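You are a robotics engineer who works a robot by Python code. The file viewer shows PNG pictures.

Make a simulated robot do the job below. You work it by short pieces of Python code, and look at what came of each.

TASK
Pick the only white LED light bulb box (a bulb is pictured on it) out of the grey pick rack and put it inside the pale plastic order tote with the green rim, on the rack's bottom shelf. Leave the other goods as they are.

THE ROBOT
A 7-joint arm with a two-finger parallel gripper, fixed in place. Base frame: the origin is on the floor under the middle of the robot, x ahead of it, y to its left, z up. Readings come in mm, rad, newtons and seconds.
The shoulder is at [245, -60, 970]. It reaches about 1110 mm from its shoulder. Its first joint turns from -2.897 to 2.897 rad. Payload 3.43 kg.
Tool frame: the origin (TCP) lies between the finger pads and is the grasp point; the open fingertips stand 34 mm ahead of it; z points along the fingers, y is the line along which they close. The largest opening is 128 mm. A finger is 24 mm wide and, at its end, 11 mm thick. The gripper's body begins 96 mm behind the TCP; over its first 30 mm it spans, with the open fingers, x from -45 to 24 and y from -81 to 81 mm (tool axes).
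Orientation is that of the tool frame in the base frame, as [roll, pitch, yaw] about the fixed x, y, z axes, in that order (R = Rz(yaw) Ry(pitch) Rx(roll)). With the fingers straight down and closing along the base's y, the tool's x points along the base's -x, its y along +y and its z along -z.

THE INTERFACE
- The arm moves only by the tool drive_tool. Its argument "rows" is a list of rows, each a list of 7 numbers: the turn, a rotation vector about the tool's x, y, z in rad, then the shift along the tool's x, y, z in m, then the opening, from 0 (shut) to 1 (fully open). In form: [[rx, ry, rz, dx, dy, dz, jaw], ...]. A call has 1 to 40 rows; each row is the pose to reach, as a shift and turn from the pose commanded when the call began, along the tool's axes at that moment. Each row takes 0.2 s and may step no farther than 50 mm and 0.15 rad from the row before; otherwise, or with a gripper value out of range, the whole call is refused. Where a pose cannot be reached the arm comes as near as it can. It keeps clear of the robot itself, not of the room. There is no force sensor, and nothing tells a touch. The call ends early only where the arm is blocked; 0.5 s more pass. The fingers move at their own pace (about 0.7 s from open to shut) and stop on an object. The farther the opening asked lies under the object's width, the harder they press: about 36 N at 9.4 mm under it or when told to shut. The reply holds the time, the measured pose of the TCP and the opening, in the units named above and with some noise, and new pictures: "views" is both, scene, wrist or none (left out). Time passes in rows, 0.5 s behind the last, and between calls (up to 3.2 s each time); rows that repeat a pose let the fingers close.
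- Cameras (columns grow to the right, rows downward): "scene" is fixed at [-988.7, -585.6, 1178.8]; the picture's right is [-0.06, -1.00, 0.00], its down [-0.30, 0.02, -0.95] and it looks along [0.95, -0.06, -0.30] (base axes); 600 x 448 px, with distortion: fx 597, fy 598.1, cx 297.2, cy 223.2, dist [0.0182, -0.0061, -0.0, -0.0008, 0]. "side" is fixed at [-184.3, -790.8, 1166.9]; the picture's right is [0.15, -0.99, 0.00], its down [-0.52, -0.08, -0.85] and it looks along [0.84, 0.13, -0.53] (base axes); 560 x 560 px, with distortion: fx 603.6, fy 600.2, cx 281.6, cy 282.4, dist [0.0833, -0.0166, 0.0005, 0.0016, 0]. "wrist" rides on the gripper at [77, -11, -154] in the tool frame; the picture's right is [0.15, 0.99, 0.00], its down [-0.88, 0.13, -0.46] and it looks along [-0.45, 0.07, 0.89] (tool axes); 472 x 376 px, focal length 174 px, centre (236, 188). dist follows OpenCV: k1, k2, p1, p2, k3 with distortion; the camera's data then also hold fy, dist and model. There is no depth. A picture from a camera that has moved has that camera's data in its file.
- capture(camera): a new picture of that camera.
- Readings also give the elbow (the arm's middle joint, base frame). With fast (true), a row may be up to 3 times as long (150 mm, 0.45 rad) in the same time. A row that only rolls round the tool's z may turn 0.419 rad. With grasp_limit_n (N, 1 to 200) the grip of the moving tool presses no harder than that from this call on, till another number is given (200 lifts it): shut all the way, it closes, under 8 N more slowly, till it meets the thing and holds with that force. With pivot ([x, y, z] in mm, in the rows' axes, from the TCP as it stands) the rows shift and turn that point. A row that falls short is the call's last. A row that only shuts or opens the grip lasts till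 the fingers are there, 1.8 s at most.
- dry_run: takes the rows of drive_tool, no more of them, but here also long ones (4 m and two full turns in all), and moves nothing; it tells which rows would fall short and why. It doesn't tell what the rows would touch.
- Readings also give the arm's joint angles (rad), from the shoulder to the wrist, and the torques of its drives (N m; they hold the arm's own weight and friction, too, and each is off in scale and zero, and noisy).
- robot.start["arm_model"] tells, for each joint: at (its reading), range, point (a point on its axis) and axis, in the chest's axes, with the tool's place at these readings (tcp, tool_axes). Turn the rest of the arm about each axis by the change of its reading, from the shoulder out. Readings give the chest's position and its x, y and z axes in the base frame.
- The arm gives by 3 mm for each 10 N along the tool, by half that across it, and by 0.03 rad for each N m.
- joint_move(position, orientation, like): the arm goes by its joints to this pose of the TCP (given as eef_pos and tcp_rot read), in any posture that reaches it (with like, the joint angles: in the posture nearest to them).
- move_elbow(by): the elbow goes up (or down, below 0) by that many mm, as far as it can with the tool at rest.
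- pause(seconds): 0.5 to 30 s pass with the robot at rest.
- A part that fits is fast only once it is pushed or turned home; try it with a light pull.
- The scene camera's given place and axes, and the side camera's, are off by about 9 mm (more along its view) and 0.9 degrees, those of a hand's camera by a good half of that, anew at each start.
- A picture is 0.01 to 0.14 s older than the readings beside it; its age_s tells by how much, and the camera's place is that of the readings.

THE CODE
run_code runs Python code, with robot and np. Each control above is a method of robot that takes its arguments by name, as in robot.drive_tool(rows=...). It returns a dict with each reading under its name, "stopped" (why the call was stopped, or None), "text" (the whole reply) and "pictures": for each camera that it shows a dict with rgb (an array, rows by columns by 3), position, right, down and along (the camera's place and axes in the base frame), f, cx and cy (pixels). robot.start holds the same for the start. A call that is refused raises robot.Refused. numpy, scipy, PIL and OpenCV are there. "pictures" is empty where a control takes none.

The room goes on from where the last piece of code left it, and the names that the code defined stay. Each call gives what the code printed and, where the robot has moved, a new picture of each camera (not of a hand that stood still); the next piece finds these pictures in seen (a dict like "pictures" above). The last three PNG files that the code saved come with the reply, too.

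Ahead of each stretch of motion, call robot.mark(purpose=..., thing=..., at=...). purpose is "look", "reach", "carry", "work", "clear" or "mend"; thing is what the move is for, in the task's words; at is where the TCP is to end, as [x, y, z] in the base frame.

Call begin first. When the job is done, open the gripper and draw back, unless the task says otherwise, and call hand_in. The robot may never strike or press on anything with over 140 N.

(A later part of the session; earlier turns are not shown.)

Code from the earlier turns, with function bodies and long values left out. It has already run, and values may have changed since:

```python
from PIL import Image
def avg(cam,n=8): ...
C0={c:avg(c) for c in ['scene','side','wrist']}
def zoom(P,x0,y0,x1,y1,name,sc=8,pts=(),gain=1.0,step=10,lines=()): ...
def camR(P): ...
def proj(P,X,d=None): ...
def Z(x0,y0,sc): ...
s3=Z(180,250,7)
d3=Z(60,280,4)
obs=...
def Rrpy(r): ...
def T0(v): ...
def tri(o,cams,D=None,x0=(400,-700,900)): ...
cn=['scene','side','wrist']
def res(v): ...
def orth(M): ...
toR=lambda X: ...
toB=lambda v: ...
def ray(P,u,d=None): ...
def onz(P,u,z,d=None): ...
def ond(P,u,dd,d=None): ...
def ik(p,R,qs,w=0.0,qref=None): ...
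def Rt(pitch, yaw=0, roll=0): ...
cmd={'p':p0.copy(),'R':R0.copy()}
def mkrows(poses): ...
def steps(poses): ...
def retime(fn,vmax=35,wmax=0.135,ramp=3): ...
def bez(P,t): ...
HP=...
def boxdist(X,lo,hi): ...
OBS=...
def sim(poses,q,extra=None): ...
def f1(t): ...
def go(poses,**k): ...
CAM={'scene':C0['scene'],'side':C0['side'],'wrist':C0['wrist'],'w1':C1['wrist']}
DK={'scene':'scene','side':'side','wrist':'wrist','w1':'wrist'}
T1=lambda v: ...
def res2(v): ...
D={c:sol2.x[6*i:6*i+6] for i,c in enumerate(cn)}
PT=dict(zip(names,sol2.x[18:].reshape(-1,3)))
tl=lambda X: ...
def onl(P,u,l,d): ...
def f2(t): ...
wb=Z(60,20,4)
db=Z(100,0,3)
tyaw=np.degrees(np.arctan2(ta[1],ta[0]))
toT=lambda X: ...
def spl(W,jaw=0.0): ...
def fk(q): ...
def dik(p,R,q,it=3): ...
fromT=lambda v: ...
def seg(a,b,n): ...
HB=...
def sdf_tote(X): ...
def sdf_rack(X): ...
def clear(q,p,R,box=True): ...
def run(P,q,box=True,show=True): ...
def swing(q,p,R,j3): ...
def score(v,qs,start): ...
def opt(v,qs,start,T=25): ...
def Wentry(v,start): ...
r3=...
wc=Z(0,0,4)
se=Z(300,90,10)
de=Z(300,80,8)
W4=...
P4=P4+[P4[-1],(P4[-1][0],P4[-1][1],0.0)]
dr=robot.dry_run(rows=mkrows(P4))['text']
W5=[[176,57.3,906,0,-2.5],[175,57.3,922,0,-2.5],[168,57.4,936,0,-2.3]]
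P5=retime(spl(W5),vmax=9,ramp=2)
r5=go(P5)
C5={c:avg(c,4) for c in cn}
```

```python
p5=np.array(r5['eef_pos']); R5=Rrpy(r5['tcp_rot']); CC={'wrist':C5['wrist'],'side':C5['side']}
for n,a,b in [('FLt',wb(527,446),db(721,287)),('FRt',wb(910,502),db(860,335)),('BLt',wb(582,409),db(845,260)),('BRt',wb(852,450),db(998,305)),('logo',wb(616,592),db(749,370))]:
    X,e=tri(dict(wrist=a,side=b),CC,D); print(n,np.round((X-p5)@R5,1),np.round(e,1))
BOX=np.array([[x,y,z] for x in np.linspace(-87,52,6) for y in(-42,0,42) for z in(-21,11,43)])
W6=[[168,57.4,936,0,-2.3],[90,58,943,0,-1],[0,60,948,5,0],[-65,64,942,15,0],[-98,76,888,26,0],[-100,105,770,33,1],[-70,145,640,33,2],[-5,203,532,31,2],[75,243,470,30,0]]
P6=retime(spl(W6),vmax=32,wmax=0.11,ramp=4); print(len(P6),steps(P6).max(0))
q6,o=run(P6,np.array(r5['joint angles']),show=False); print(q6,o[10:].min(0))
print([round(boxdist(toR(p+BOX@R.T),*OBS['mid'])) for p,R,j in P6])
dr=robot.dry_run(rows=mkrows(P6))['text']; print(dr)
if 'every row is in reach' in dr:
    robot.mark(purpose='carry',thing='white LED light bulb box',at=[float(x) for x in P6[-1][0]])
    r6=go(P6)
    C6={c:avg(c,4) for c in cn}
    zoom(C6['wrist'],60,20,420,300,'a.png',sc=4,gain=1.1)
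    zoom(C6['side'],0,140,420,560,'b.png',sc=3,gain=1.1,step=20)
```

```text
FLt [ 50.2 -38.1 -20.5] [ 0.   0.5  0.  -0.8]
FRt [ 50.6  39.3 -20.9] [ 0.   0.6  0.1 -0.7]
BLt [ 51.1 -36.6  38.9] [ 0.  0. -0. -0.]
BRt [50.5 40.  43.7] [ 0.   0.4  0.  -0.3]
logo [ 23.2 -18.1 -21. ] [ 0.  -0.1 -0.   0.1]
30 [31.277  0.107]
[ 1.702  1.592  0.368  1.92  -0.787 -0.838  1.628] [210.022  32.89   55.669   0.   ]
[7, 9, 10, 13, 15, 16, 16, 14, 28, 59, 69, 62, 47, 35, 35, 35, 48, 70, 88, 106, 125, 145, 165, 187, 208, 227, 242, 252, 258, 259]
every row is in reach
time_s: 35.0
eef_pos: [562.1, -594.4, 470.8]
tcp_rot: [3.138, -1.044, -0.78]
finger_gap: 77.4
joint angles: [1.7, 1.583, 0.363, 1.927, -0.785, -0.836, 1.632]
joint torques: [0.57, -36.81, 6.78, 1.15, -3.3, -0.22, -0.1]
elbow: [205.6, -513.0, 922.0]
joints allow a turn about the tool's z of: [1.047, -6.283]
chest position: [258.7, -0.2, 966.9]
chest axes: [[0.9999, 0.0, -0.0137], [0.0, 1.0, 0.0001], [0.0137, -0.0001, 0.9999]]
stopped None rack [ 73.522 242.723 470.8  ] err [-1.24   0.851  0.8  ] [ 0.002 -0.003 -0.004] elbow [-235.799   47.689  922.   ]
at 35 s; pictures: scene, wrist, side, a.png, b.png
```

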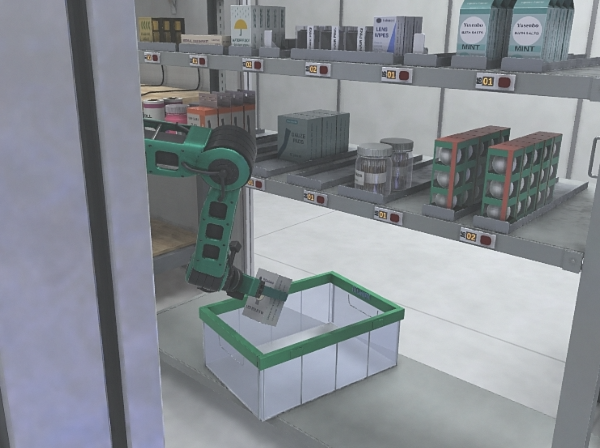

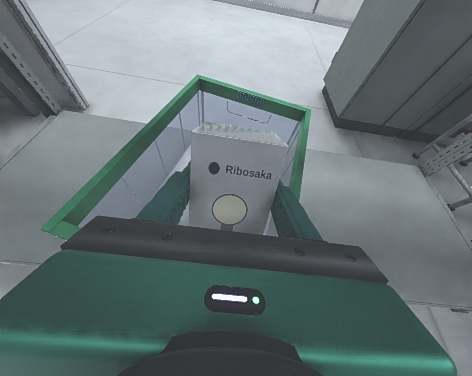

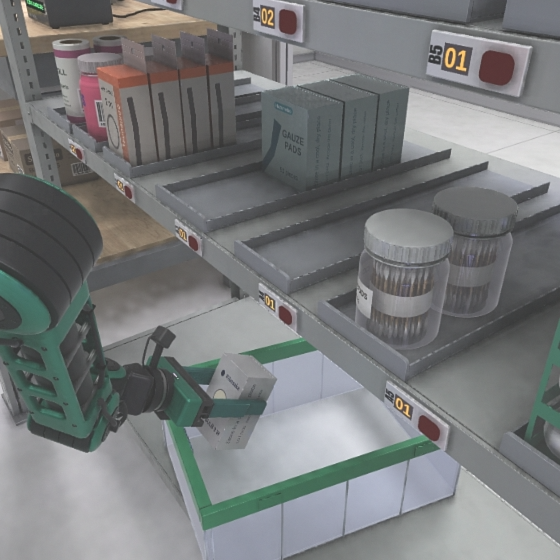

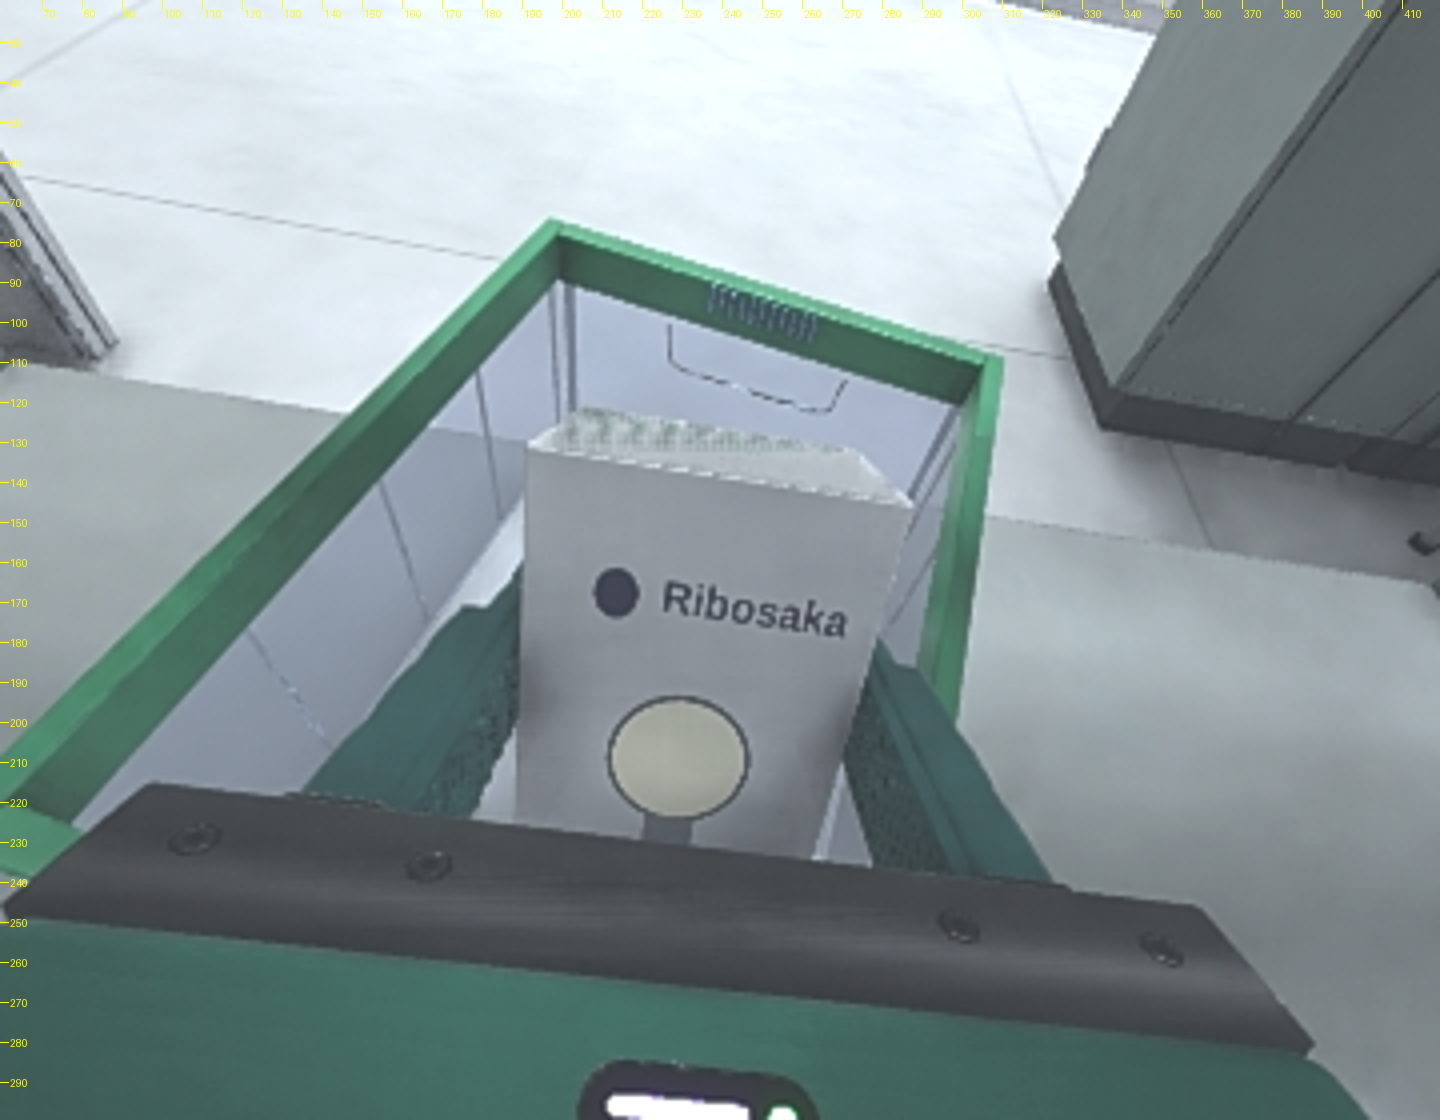

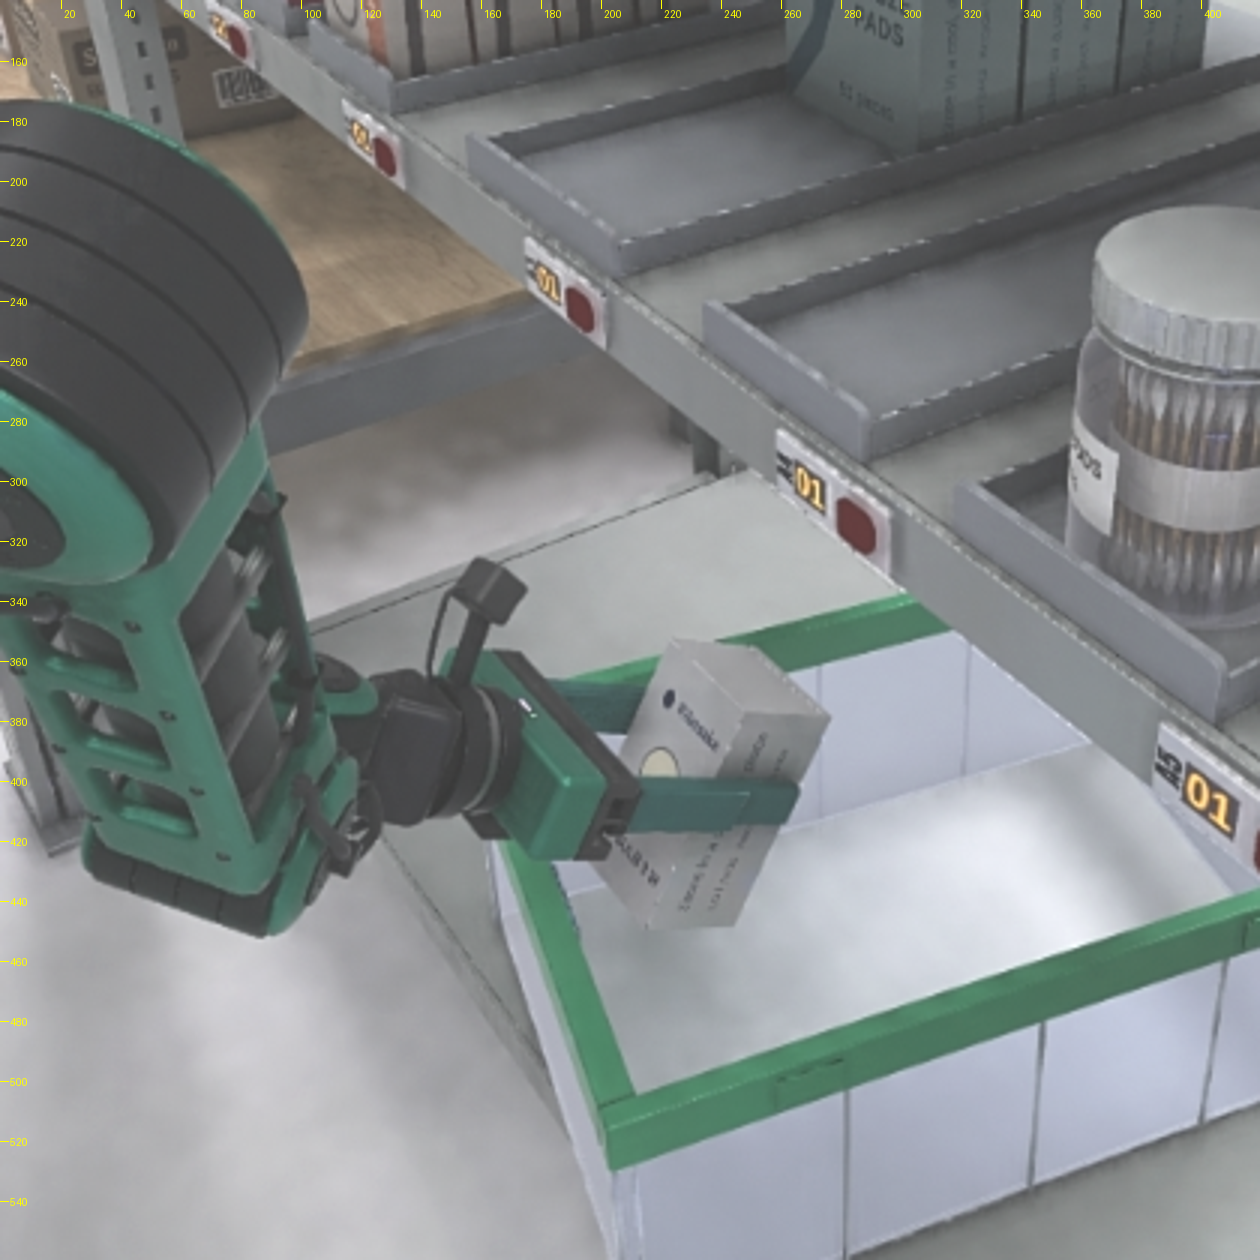

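```python
DD={c:D[DK[c]] for c in CAM}
for a,b in [((643,597),(577,820)),((855,528),(665,686)),((1046,472),(736,594))]:
    X,e=tri(dict(side=d3(*a),w3=wc(*b)),CAM,DD); print(np.round(toT(X),1),np.round(e,1))
def onw(P,u,w,d):
    t,v=ray(P,u,d); a=toT(t)[1]; b=toT(t+v)[1]; return toT(t+v*(w-a)/(b-a))
for u in [(545,873),(600,785),(700,640)]: print('left floor line',onw(CAM['w3'],wc(*u),172,D['wrist']))
for u in [(520,634),(760,556),(1046,472)]: print('left floor line side',onw(CAM['side'],d3(*u),172,D['side']))
for u in [(1060,925),(1095,750),(1122,620)]: print('right floor line',onw(CAM['w3'],wc(*u),-172,D['wrist']))
qs=np.array(r6['joint angles'])
def Went(a=150,w=-40,zf=192):
    T=lambda a,w,z,pi,ya:list(toR(fromT([a,w,z])))+[pi,ya]
    return [W6[-1],T(165,-45,425,35,-6),T(185,w,370,43,-10),T(180,w,305,56,tyaw),T(168,w,255,70,tyaw),T(a+4,w,218,84,tyaw),T(a,w,zf+9,90,tyaw),T(a,w,zf,90,tyaw)]
print(toT(cmd['p']))
P7=retime(spl(Went(146,-40,194)),vmax=26,wmax=0.09,ramp=4); print(len(P7),steps(P7).max(0))
q7,o=run(P7,qs)
print([round((p+BOX@R.T)[:,2].min()) for p,R,j in P7])
print(robot.dry_run(rows=mkrows(P7+[(P7[-1][0]-[0,0,8],P7[-1][1],0)]))['text'])
```

```text
[133.5 173.7 148.6] [ 1.1 -0.8 -0.3  1.6]
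[264.7 179.7 147.2] [ 0.4 -0.6  0.   1. ]
[390.  181.8 142.6] [-0.1  0.3 -0.1 -0.4]
left floor line [ 96.225 172.    149.277]
left floor line [165.308 172.    157.606]
left floor line [312.409 172.    162.168]
left floor line side [ 58.575 172.    149.085]
left floor line side [201.445 172.    153.826]
left floor line side [385.144 172.    153.585]
right floor line [ 180.647 -172.     164.15 ]
right floor line [ 356.045 -172.     136.766]
right floor line [ 547.938 -172.     111.949]
[ 98.607 -62.744 470.   ]
20 [24.582  0.085]
[ 78. 243. 469.] [ 1.7   1.59  0.37  1.91 -0.78 -0.84  1.64] elb [-228.   55.  920.] J6 [-139.  244.  595.] [207. 135.  57.   0.]
[ 87. 243. 466.] [ 1.68  1.59  0.39  1.89 -0.74 -0.85  1.68] elb [-224.   59.  920.] J6 [-130.  246.  593.] [199. 135.  59.   0.]
[101. 244. 460.] [ 1.67  1.6   0.41  1.86 -0.66 -0.86  1.76] elb [-217.   65.  918.] J6 [-115.  251.  589.] [186. 138.  60.   0.]
[119. 244. 449.] [ 1.65  1.61  0.46  1.81 -0.53 -0.86  1.86] elb [-210.   72.  914.] J6 [-93. 257. 582.] [169. 147.  65.   0.]
[138. 245. 433.] [ 1.63  1.63  0.52  1.75 -0.37 -0.86  1.98] elb [-203.   80.  905.] J6 [-69. 263. 573.] [152. 159.  69.   0.]
[151. 245. 412.] [ 1.61  1.66  0.58  1.68 -0.22 -0.83  2.07] elb [-198.   88.  891.] J6 [-48. 270. 562.] [140. 175.  62.   0.]
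[161. 245. 390.] [ 1.6   1.7   0.64  1.61 -0.08 -0.79  2.15] elb [-195.   96.  876.] J6 [-29. 274. 551.] [132. 188.  53.   0.]
[164. 245. 365.] [ 1.59  1.74  0.69  1.55  0.05 -0.74  2.22] elb [-192.  104.  860.] J6 [-14. 277. 539.] [126. 203.  51.   0.]
[163. 245. 341.] [ 1.57  1.77  0.74  1.48  0.18 -0.68  2.28] elb [-189.  113.  846.] J6 [ -0. 280. 528.] [123. 217.  50.   0.]
[161. 246. 318.] [ 1.55  1.8   0.78  1.41  0.29 -0.61  2.33] elb [-185.  123.  833.] J6 [ 14. 281. 519.] [120. 230.  50.   0.]
[158. 246. 298.] [ 1.52  1.83  0.8   1.33  0.37 -0.51  2.35] elb [-180.  135.  822.] J6 [ 28. 278. 510.] [116. 243.  50.   0.]
[155. 247. 279.] [ 1.49  1.85  0.82  1.25  0.44 -0.41  2.36] elb [-174.  148.  814.] J6 [ 43. 274. 502.] [112. 255.  50.   0.]
[150. 248. 263.] [ 1.46  1.87  0.84  1.16  0.51 -0.3   2.37] elb [-167.  162.  805.] J6 [ 57. 271. 495.] [110. 267.  50.   0.]
[145. 249. 248.] [ 1.42  1.89  0.85  1.06  0.57 -0.19  2.36] elb [-160.  179.  796.] J6 [ 71. 267. 487.] [107. 279.  50.   0.]
[138. 251. 235.] [ 1.37  1.92  0.86  0.96  0.62 -0.08  2.35] elb [-153.  199.  786.] J6 [ 85. 264. 480.] [106. 292.  49.   0.]
[132. 253. 223.] [1.31 1.94 0.86 0.83 0.68 0.06 2.33] elb [-146.  224.  774.] J6 [ 99. 261. 471.] [107. 305.  43.   0.]
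[129. 253. 213.] [1.23 1.98 0.85 0.66 0.72 0.2  2.29] elb [-140.  257.  758.] J6 [114. 257. 463.] [112. 317.  40.   0.]
[127. 254. 206.] [1.14 2.03 0.81 0.47 0.75 0.36 2.27] elb [-139.  294.  739.] J6 [125. 254. 457.] [122. 326.  39.   0.]
[126. 254. 197.] [1.09 2.06 0.74 0.37 0.71 0.46 2.31] elb [-143.  314.  723.] J6 [126. 254. 448.] [135. 336.  39.   0.]
[126. 254. 194.] [1.08 2.06 0.68 0.37 0.67 0.49 2.37] elb [-143.  315.  722.] J6 [126. 254. 445.] [138. 339.  39.   0.]
[372, 369, 363, 353, 337, 317, 295, 273, 251, 232, 215, 201, 190, 181, 174, 168, 165, 162, 154, 151]
every row is in reach
at 35 s; pictures: scene, wrist, side
```

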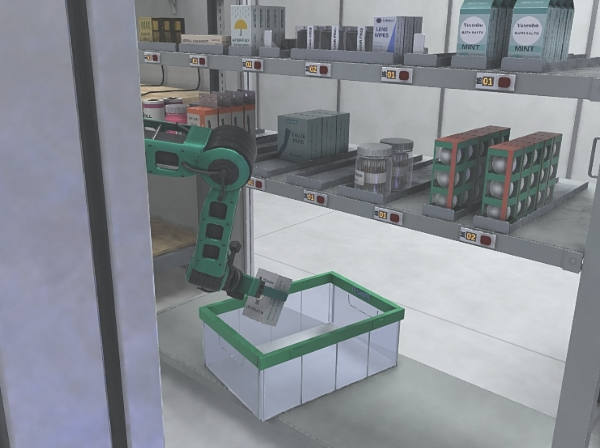

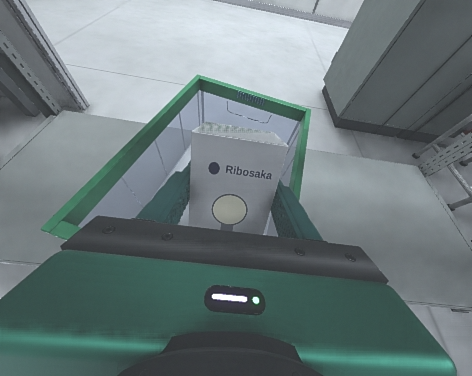

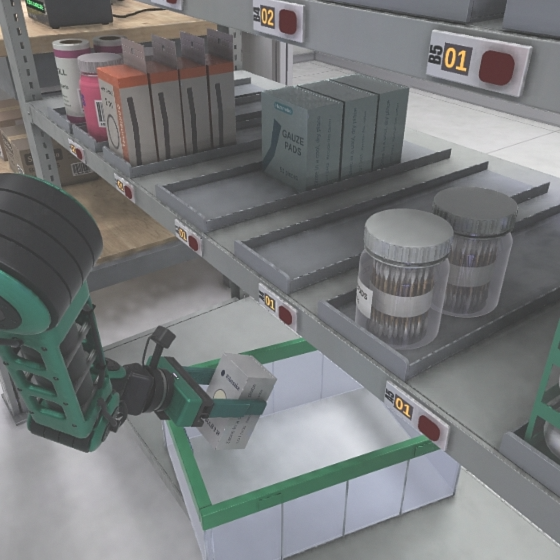

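```python
P7=retime(spl(Went(138,-40,196)),vmax=26,wmax=0.09,ramp=4)
q7,o=run(P7,qs,show=False); print(q7,o.min(0))
dr=robot.dry_run(rows=mkrows(P7))['text']; print(dr)
if 'every row is in reach' in dr:
    robot.mark(purpose='carry',thing='white LED light bulb box',at=[float(x) for x in P7[-1][0]])
    r7=go(P7)
    C7={c:avg(c,6) for c in cn}
    zoom(C7['wrist'],0,0,472,300,'a.png',sc=4,gain=1.1,step=20)
    zoom(C7['side'],0,140,480,560,'b.png',sc=3,gain=1.1,step=20)
    zoom(C7['scene'],180,250,420,440,'c.png',sc=7,gain=1.2)
```

```text
[1.134 2.043 0.802 0.456 0.741 0.368 2.275] [107.134 135.138  31.      0.   ]
every row is in reach
time_s: 39.4
eef_pos: [601.9, -617.2, 196.3]
tcp_rot: [3.14, 0.007, -1.026]
finger_gap: 77.3
joint angles: [1.134, 2.021, 0.719, 0.497, 0.691, 0.403, 2.358]
joint torques: [0.67, -44.72, 3.02, -3.22, 0.03, -0.17, -0.16]
elbow: [438.0, -408.3, 743.8]
joints allow a turn about the tool's z of: [0.698, -6.283]
chest position: [258.7, -0.2, 966.8]
chest axes: [[0.9999, 0.0, -0.0137], [0.0, 1.0, 0.0001], [0.0137, -0.0001, 0.9999]]
stopped None rack [117.768 254.816 196.3  ] err [-1.328 -0.086  0.3  ] [-0.002 -0.007  0.001] elbow [-145.894  286.203  743.8  ]
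at 39 s; pictures: scene, wrist, side, a.png, b.png, c.png
```

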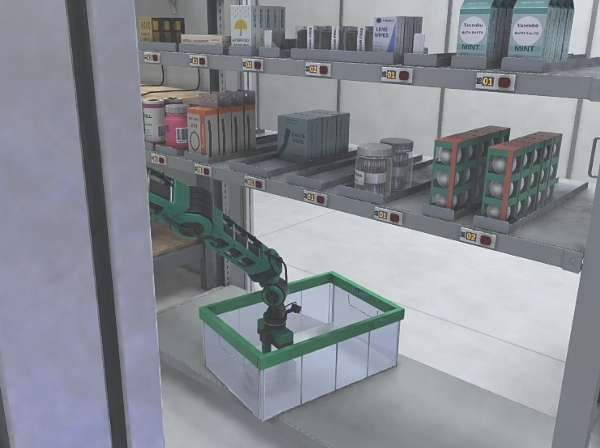

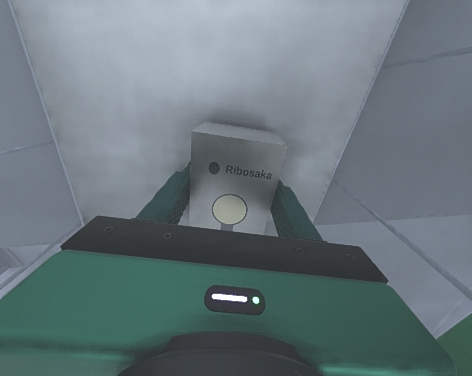

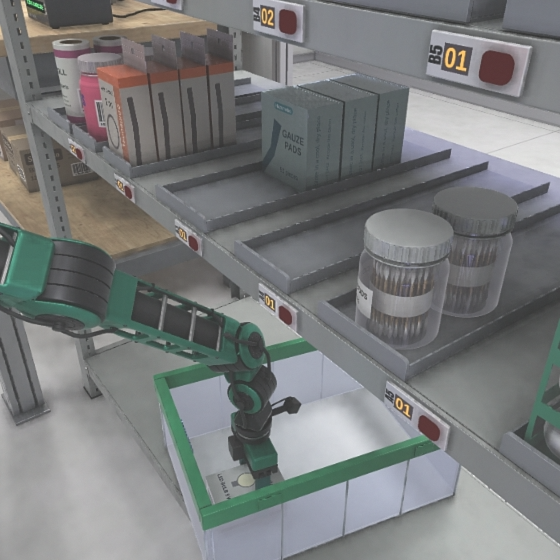

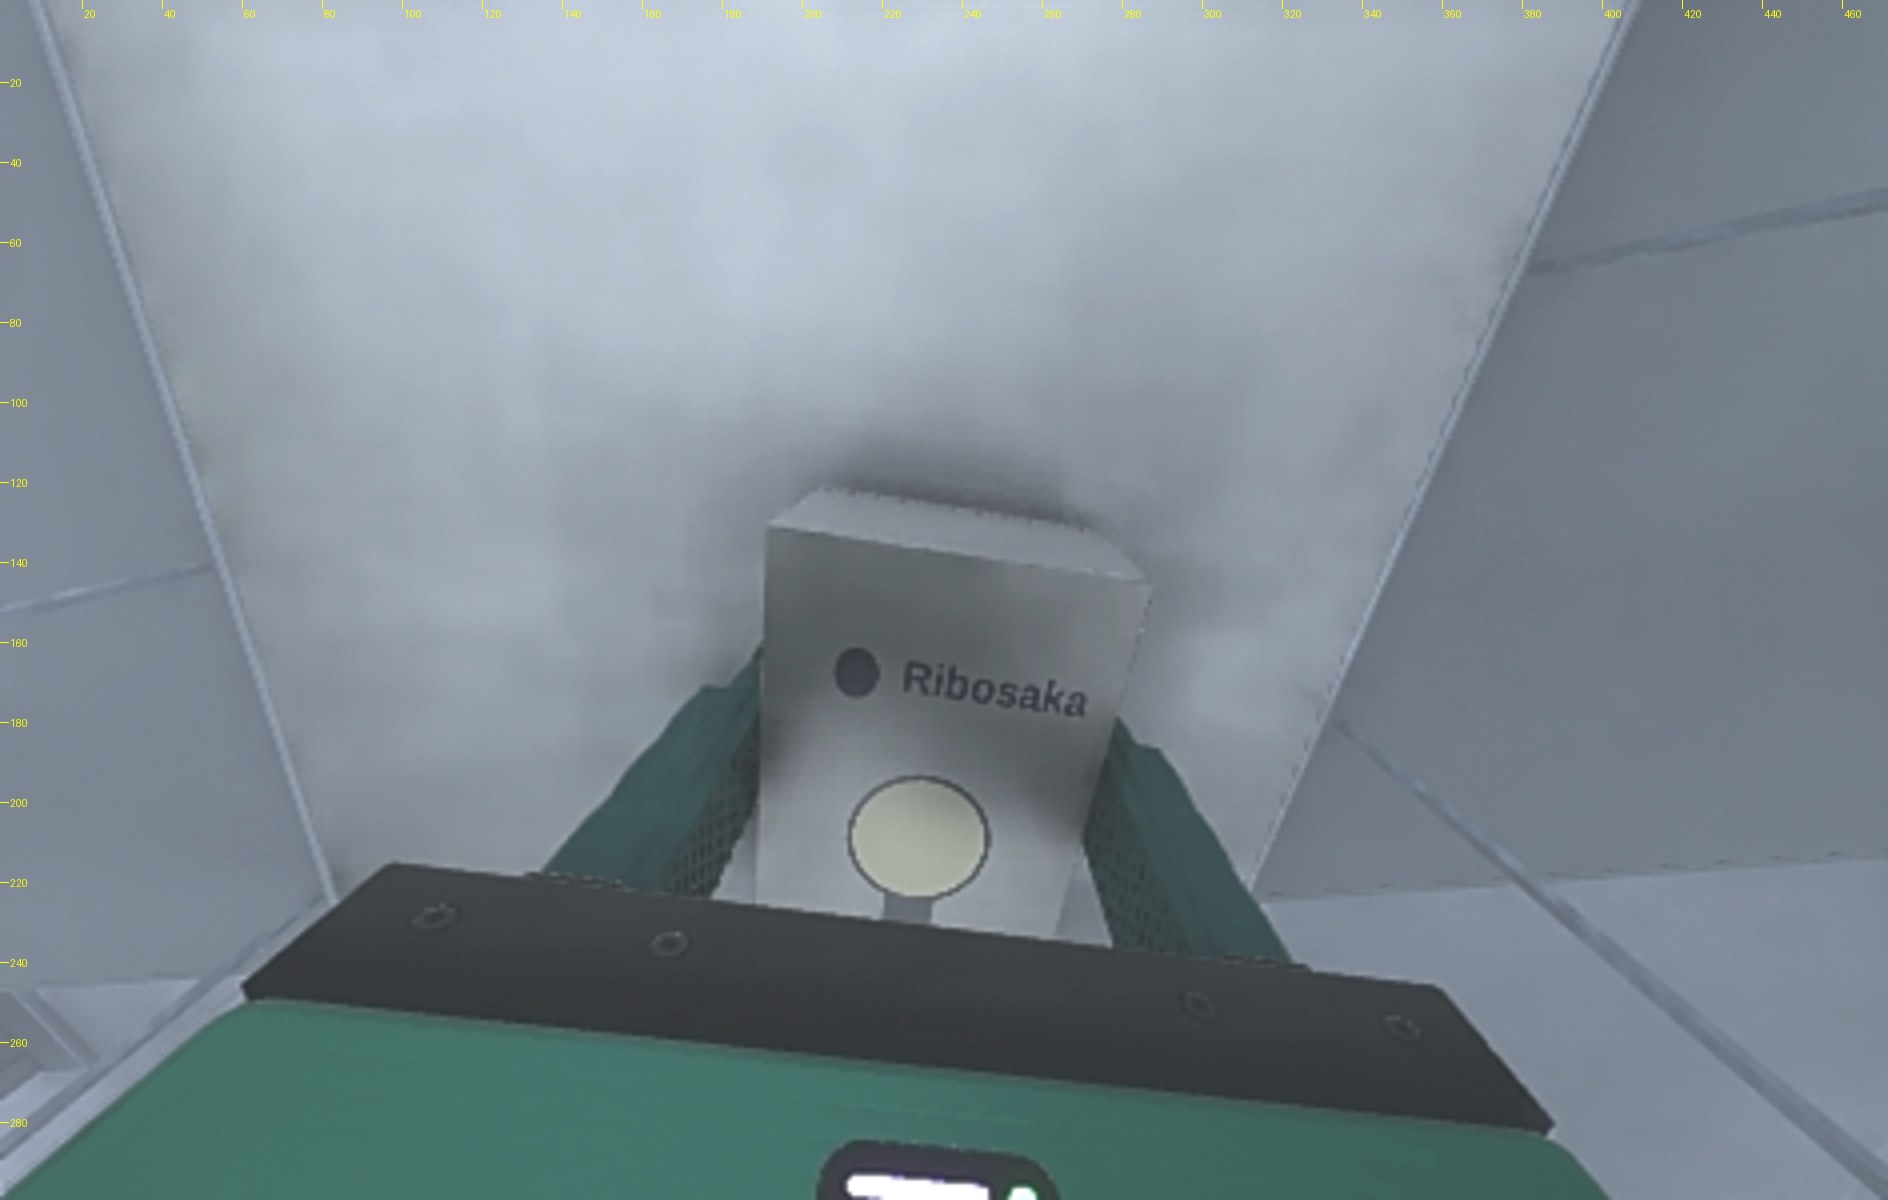

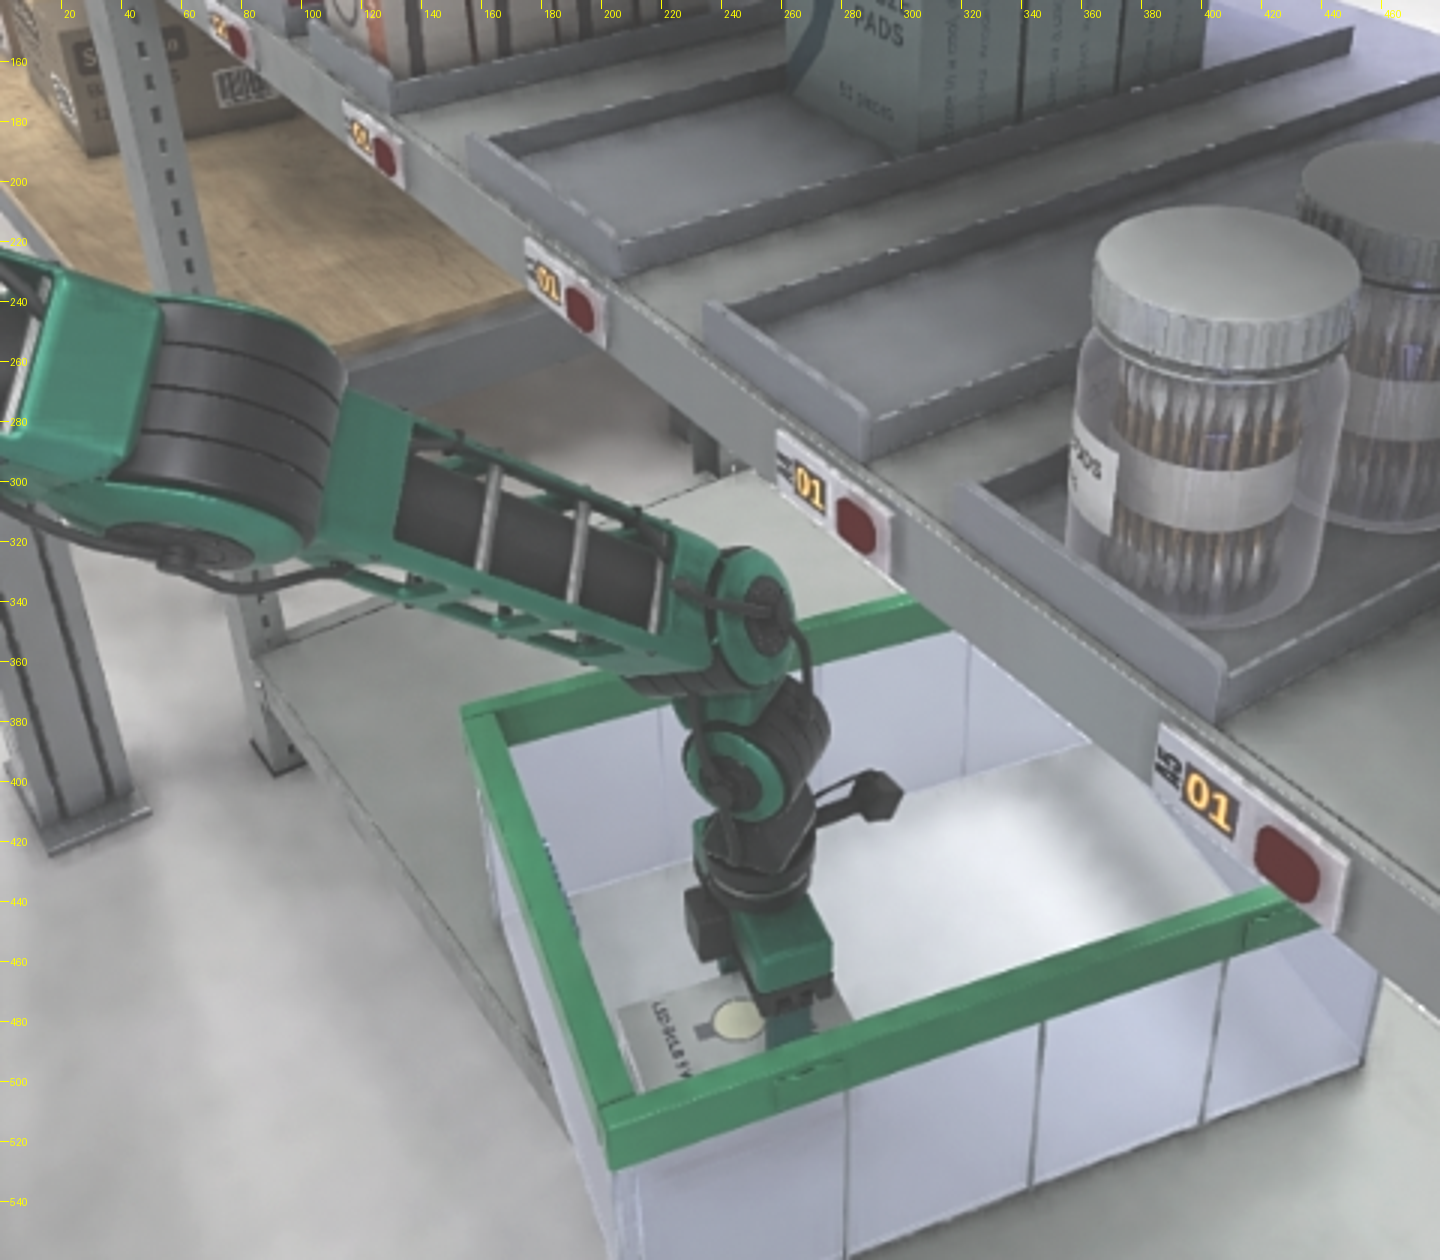

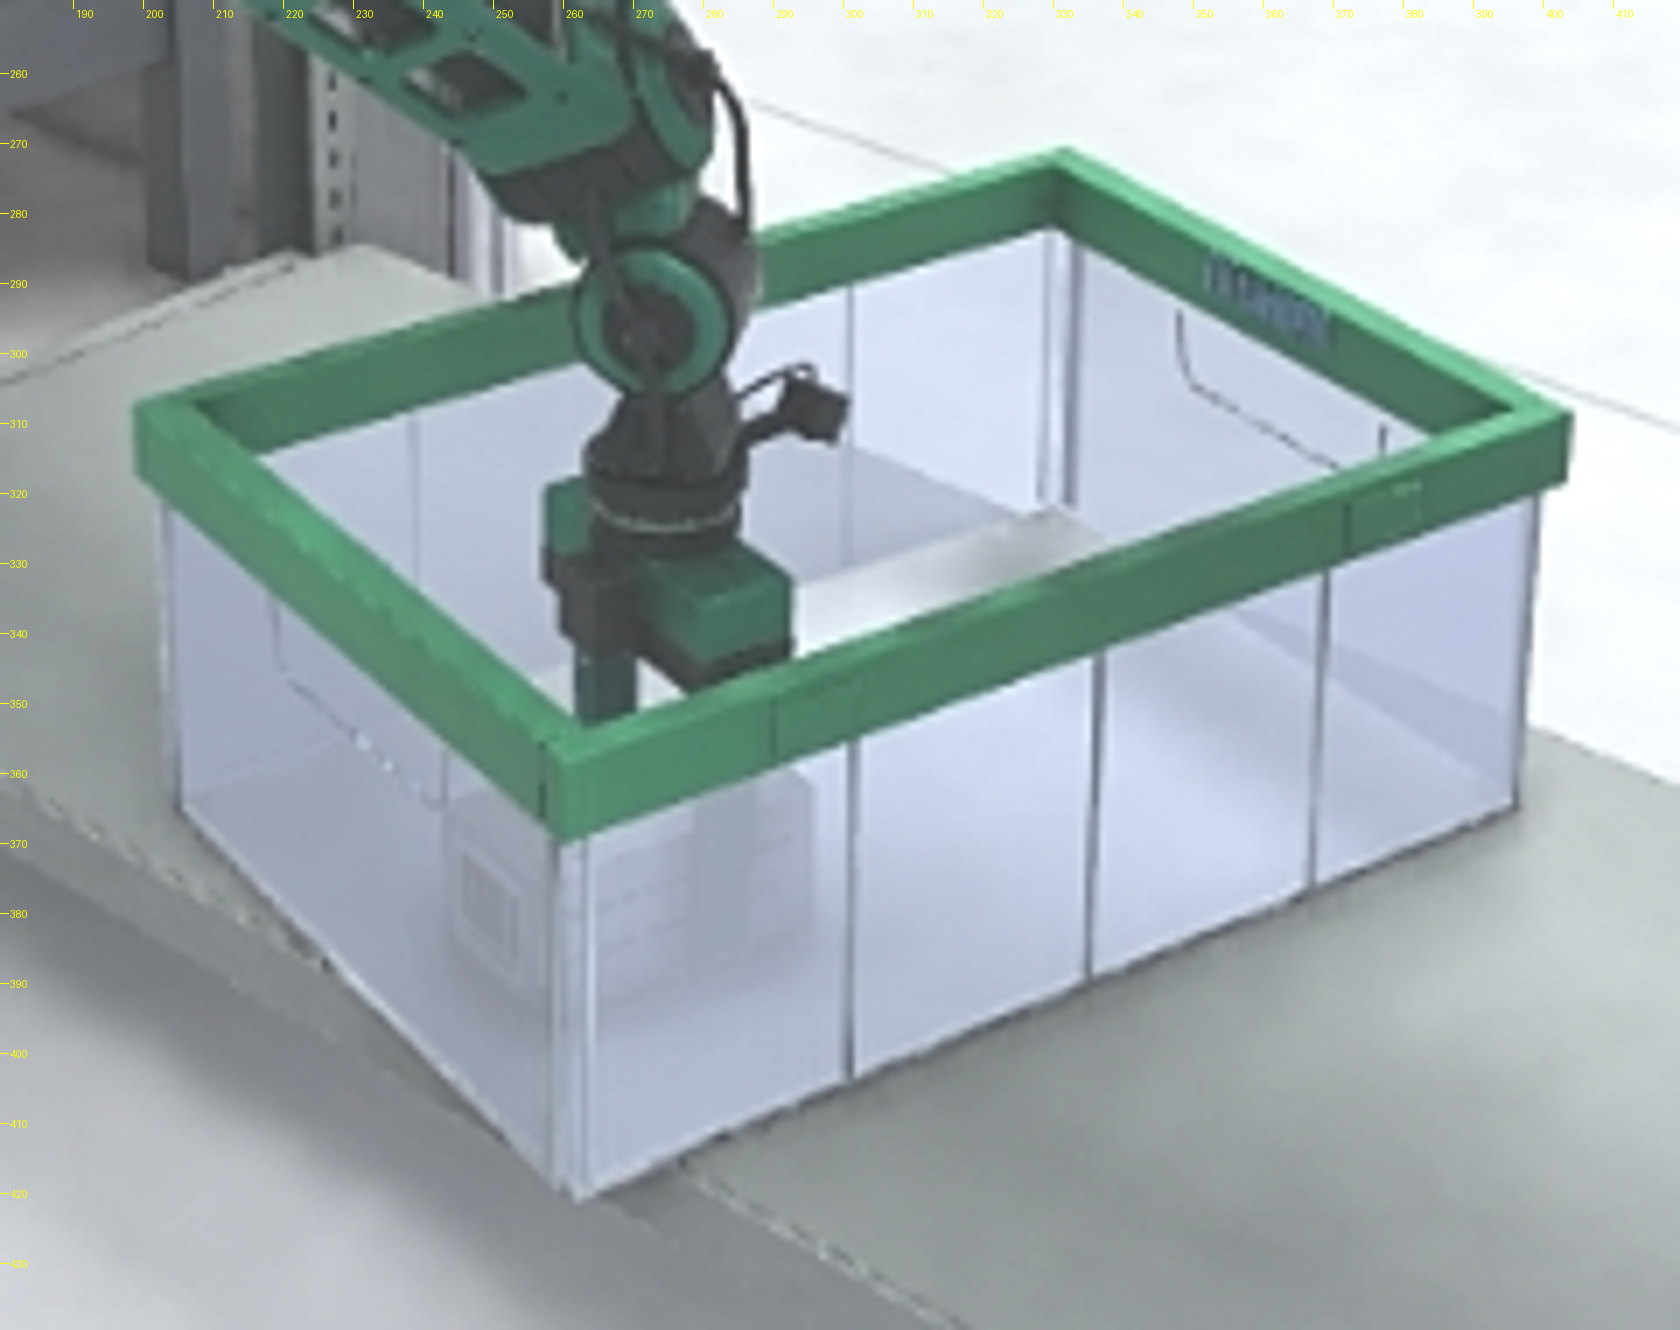

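```python
W7=C7['wrist']
for z in (144,148,152,156):
    L=[toT(onz(W7,wc(*u),z,D['wrist'])) for u in [(50,10),(220,565),(335,895)]]
    Rr=[toT(onz(W7,wc(*u),z,D['wrist'])) for u in [(1627,5),(1515,268),(1327,712)]]
    print(z,np.round(L,1)[:,:2].tolist(),np.round(Rr,1)[:,:2].tolist())
CAM['w7']=W7; DK['w7']='wrist'; DD={c:D[DK[c]] for c in CAM}
for o in [dict(side=d3(643,597),w3=wc(577,820),w7=wc(214,567)),dict(side=d3(1135,1022),scene=s3(1090,978),w7=wc(1528,269)),dict(scene=s3(851,1080),w7=wc(1335,720))]:
    X,e=tri(o,CAM,DD); print(np.round(toT(X),1),np.round(e,1))
T=lambda a,w,z,pi,ya,j:list(toR(fromT([a,w,z])))+[pi,ya,j]
jo=0.92
W8=[T(138,-40,191,90,tyaw,jo),T(138,-40,215,88,tyaw,jo),T(146,-40,255,74,tyaw,jo),T(156,-40,305,56,tyaw,jo),T(150,-42,365,42,-10,jo),T(100,-55,440,32,-4,jo),[-20,205,510,30,0,jo],[-85,170,580,32,1,jo]]
P8=retime(spl(W8),vmax=32,wmax=0.11,ramp=3); print(len(P8))
q8,o=run(P8,np.array(r7['joint angles']),box=False)
```

```text
144 [[263.3, 173.0], [139.7, 175.9], [12.7, 173.7]] [[315.1, -173.9], [266.1, -174.4], [141.2, -175.9]]
148 [[262.4, 169.1], [141.2, 172.0], [16.5, 169.8]] [[313.2, -171.3], [265.2, -171.8], [142.6, -173.2]]
152 [[261.6, 165.3], [142.6, 168.1], [20.4, 165.9]] [[311.4, -168.7], [264.3, -169.1], [144.0, -170.6]]
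156 [[260.7, 161.4], [144.1, 164.2], [24.2, 162.0]] [[309.6, -166.0], [263.4, -166.5], [145.5, -167.9]]
[ -5333018.2 -30518550.   36240799.4] [ -30.    52.4  -65.6    8.6   -3.4 -112.4]
[ 265.2 -175.1  148. ] [ 0.8 -0.2  0.4 -0.4 -0.2  0.4]
[ 139.7 -177.4  147.3] [ 0.6 -0.  -0.2  0.2]
22
[119. 256. 196.] [1.14 2.02 0.73 0.51 0.69 0.39 2.36] elb [-140.  291.  739.] J6 [118. 256. 447.] [125. 337.  50.   0.]
[119. 256. 212.] [1.22 1.97 0.78 0.67 0.71 0.26 2.35] elb [-137.  259.  762.] J6 [112. 257. 462.] [109. 320.  50.   0.]
[121. 255. 231.] [1.32 1.91 0.82 0.9  0.68 0.07 2.38] elb [-143.  216.  788.] J6 [ 94. 262. 480.] [ 98. 297.  50.   0.]
[124. 254. 246.] [ 1.39  1.87  0.82  1.06  0.62 -0.1   2.41] elb [-153.  185.  803.] J6 [ 72. 267. 491.] [ 98. 281.  50.   0.]
[128. 254. 262.] [ 1.45  1.85  0.81  1.2   0.55 -0.25  2.42] elb [-163.  162.  815.] J6 [ 51. 272. 500.] [103. 266.  50.   0.]
[132. 253. 277.] [ 1.49  1.83  0.8   1.3   0.47 -0.39  2.42] elb [-172.  145.  823.] J6 [ 31. 277. 506.] [109. 254.  48.   0.]
[135. 252. 294.] [ 1.53  1.81  0.77  1.39  0.38 -0.52  2.4 ] elb [-179.  131.  829.] J6 [ 11. 282. 510.] [118. 244.  46.   0.]
[136. 251. 314.] [ 1.56  1.79  0.74  1.48  0.27 -0.65  2.36] elb [-187.  119.  838.] J6 [-10. 286. 516.] [128. 233.  45.   0.]
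[134. 251. 338.] [ 1.58  1.76  0.68  1.56  0.12 -0.75  2.29] elb [-192.  108.  850.] J6 [-32. 287. 523.] [137. 222.  47.   0.]
[130. 251. 366.] [ 1.59  1.72  0.59  1.64 -0.08 -0.83  2.19] elb [-194.   99.  867.] J6 [-54. 283. 533.] [146. 208.  49.   0.]
[118. 251. 394.] [ 1.59  1.67  0.49  1.73 -0.3  -0.9   2.08] elb [-193.   94.  887.] J6 [-80. 278. 546.] [156. 193.  50.   0.]
[ 99. 251. 418.] [ 1.58  1.63  0.39  1.8  -0.54 -0.94  1.95] elb [-191.   93.  903.] J6 [-108.  271.  558.] [169. 174.  62.   0.]
[ 78. 250. 440.] [ 1.57  1.6   0.3   1.88 -0.75 -0.96  1.82] elb [-191.   91.  916.] J6 [-135.  265.  573.] [182. 158.  77.   0.]
[ 55. 245. 460.] [ 1.59  1.57  0.23  1.95 -0.91 -0.95  1.69] elb [-196.   83.  926.] J6 [-160.  255.  590.] [196. 148.  91.   0.]
[ 31. 233. 475.] [ 1.62  1.56  0.18  2.01 -1.04 -0.91  1.57] elb [-209.   71.  933.] J6 [-186.  239.  603.] [209. 147. 103.   0.]
[  7. 220. 490.] [ 1.67  1.54  0.13  2.06 -1.14 -0.86  1.47] elb [-225.   56.  940.] J6 [-210.  223.  616.] [225. 148. 117.   0.]
[-16. 207. 506.] [ 1.72  1.52  0.1   2.12 -1.21 -0.81  1.39] elb [-243.   41.  951.] J6 [-233.  208.  632.] [243. 147. 133.   0.]
[-37. 196. 526.] [ 1.76  1.48  0.07  2.18 -1.25 -0.76  1.34] elb [-259.   28.  968.] J6 [-254.  195.  652.] [259. 147. 152.   0.]
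[-57. 186. 547.] [ 1.8   1.43  0.04  2.24 -1.27 -0.72  1.31] elb [-275.   19.  991.] J6 [-273.  183.  675.] [275. 150. 173.   0.]
[-73. 177. 565.] [ 1.82  1.38  0.01  2.29 -1.27 -0.68  1.3 ] elb [-286.   14. 1013.] J6 [-287.  173.  695.] [286. 154. 193.   0.]
[-82. 172. 576.] [ 1.84  1.35 -0.01  2.32 -1.27 -0.66  1.3 ] elb [-293.   12. 1028.] J6 [-295.  168.  709.] [293. 157. 205.   0.]
[-85. 170. 580.] [ 1.84  1.34 -0.02  2.33 -1.27 -0.65  1.3 ] elb [-295.   12. 1034.] J6 [-298.  166.  713.] [295. 159. 209.   0.]
at 39 s; pictures: none, as the robot has not moved
```

```python
Rf=cmd['R'].copy(); pf=fromT([138,-40,190])
Pd=[(fromT([138,-40,z]),Rf,0.0) for z in (193,190.8,190)]
robot.mark(purpose='carry',thing='white LED light bulb box',at=[float(x) for x in pf])
ra=go(Pd)
W8=[T(138,-40,190,90,tyaw,1),T(139,-40,212,87,tyaw,1),T(158,-40,255,71,tyaw,1),T(166,-40,305,55,tyaw,1),T(158,-42,368,42,-10,1),T(110,-55,440,32,-4,1),[10,222,505,30,0,1]]
P8=[(pf,Rf,1.0)]+retime(spl(W8),vmax=32,wmax=0.11,ramp=3)
q8,o=run(P8,np.array(ra['joint angles']),box=False,show=False); print(o.min(0))
dr=robot.dry_run(rows=mkrows(P8))['text']; print(dr)
if 'every row is in reach' in dr and ra['stopped'] is None and o[:,0].min()>95:
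    robot.mark(purpose='clear',thing='white LED light bulb box',at=[float(x) for x in P8[-1][0]])
    r8=go(P8)
    C8={c:avg(c,6) for c in cn}
    zoom(C8['wrist'],60,20,420,300,'a.png',sc=4,gain=1.1)
    zoom(C8['side'],0,0,560,560,'b.png',sc=3,gain=1.1,step=20)
    dif=np.abs(C8['scene']['rgb'].astype(int)-C0['scene']['rgb'].astype(int)).max(2)
    Image.fromarray(np.clip(dif*5,0,255).astype(np.uint8)).resize((1200,896)).save('c.png')
```

```text
time_s: 40.5
eef_pos: [601.1, -616.7, 190.1]
tcp_rot: [3.139, 0.005, -1.028]
finger_gap: 77.3
joint angles: [1.114, 2.019, 0.611, 0.497, 0.604, 0.463, 2.463]
joint torques: [-0.87, -43.84, 2.38, -4.12, 0.0, 0.0, -0.14]
elbow: [443.9, -406.1, 742.7]
joints allow a turn about the tool's z of: [0.524, -6.283]
chest position: [258.7, -0.2, 966.8]
chest axes: [[0.9999, 0.0, -0.0137], [0.0, 1.0, 0.0001], [0.0137, -0.0001, 0.9999]]
stopped None rack [116.849 254.602 190.1  ] err [-2.128  0.414  0.1  ] [-0.003 -0.005  0.003] elbow [-143.287  291.935  742.7  ]
[ 91.056 133.782  49.085   0.   ]
every row is in reach
at 40 s; pictures: scene, wrist, side
```

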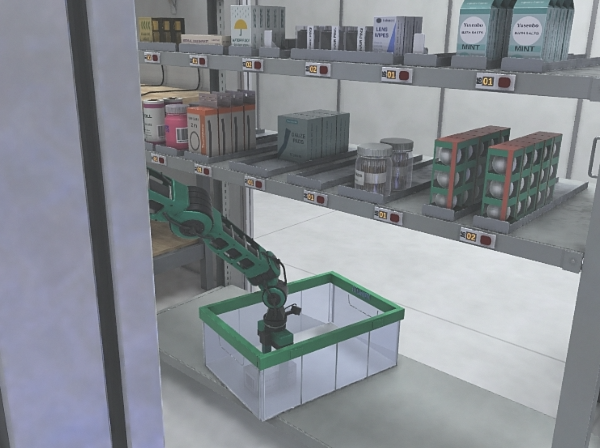

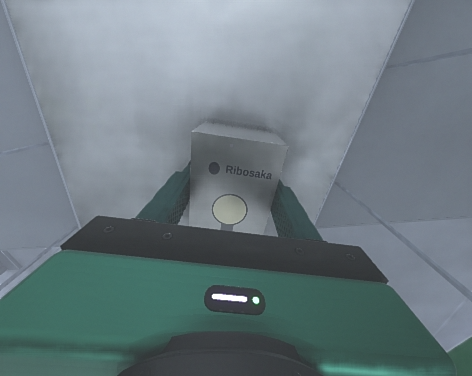

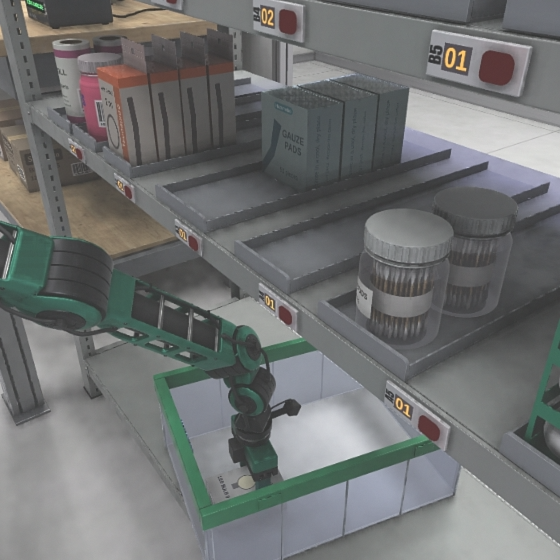

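```python
qa=np.array(ra['joint angles'])
cands={
'A':[T(138,-40,190,90,tyaw,1),T(145,-40,208,83,tyaw,1),T(170,-40,240,66,tyaw,1),T(180,-42,290,50,tyaw,1),T(165,-46,360,38,-10,1),T(110,-55,435,32,-4,1),[10,222,505,30,0,1]],
'B':[T(138,-40,190,90,tyaw,1),T(142,-40,206,83,tyaw,1),T(160,-42,235,68,tyaw,1),T(170,-48,285,53,-10,1),T(160,-52,355,40,-5,1),T(110,-58,435,32,-2,1),[10,222,505,30,0,1]],
'C':[T(138,-40,190,90,tyaw,1),T(143,-40,204,82,tyaw,1),T(165,-41,230,65,tyaw,1),T(178,-46,280,50,-11,1),T(165,-50,355,38,-6,1),T(110,-58,435,32,-2,1),[10,222,505,30,0,1]]}
for k,W in cands.items():
    P=retime(spl(W),vmax=32,wmax=0.11,ramp=3); q,o=run(P,qa,box=False,show=False); print(k,len(P),np.round(o[:,0]),np.round(o[:,2]))
zoom(avg('wrist',4),120,80,360,260,'a.png',sc=6)
```

```text
A 18 [122. 111. 105. 105. 109. 114. 120. 125. 129. 132. 136. 144. 154. 157. 163. 173. 181. 184.] [ 50.  50.  50.  50.  50.  45.  41.  41.  46.  44.  45.  55.  71.  89. 106. 120. 129. 132.]
B 18 [123. 112. 107. 107. 112. 116. 121. 128. 135. 142. 151. 162. 174. 189. 200. 212. 220. 223.] [ 50.  50.  50.  48.  43.  38.  36.  38.  37.  38.  42.  53.  71.  89. 106. 121. 129. 132.]
C 19 [123. 115. 110. 112. 117. 122. 127. 131. 134. 138. 141. 147. 157. 168. 179. 188. 199. 207. 210.] [ 50.  50.  50.  48.  41.  36.  33.  32.  36.  39.  40.  44.  56.  72.  89. 106. 120. 129. 132.]
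at 40 s; pictures: a.png
```

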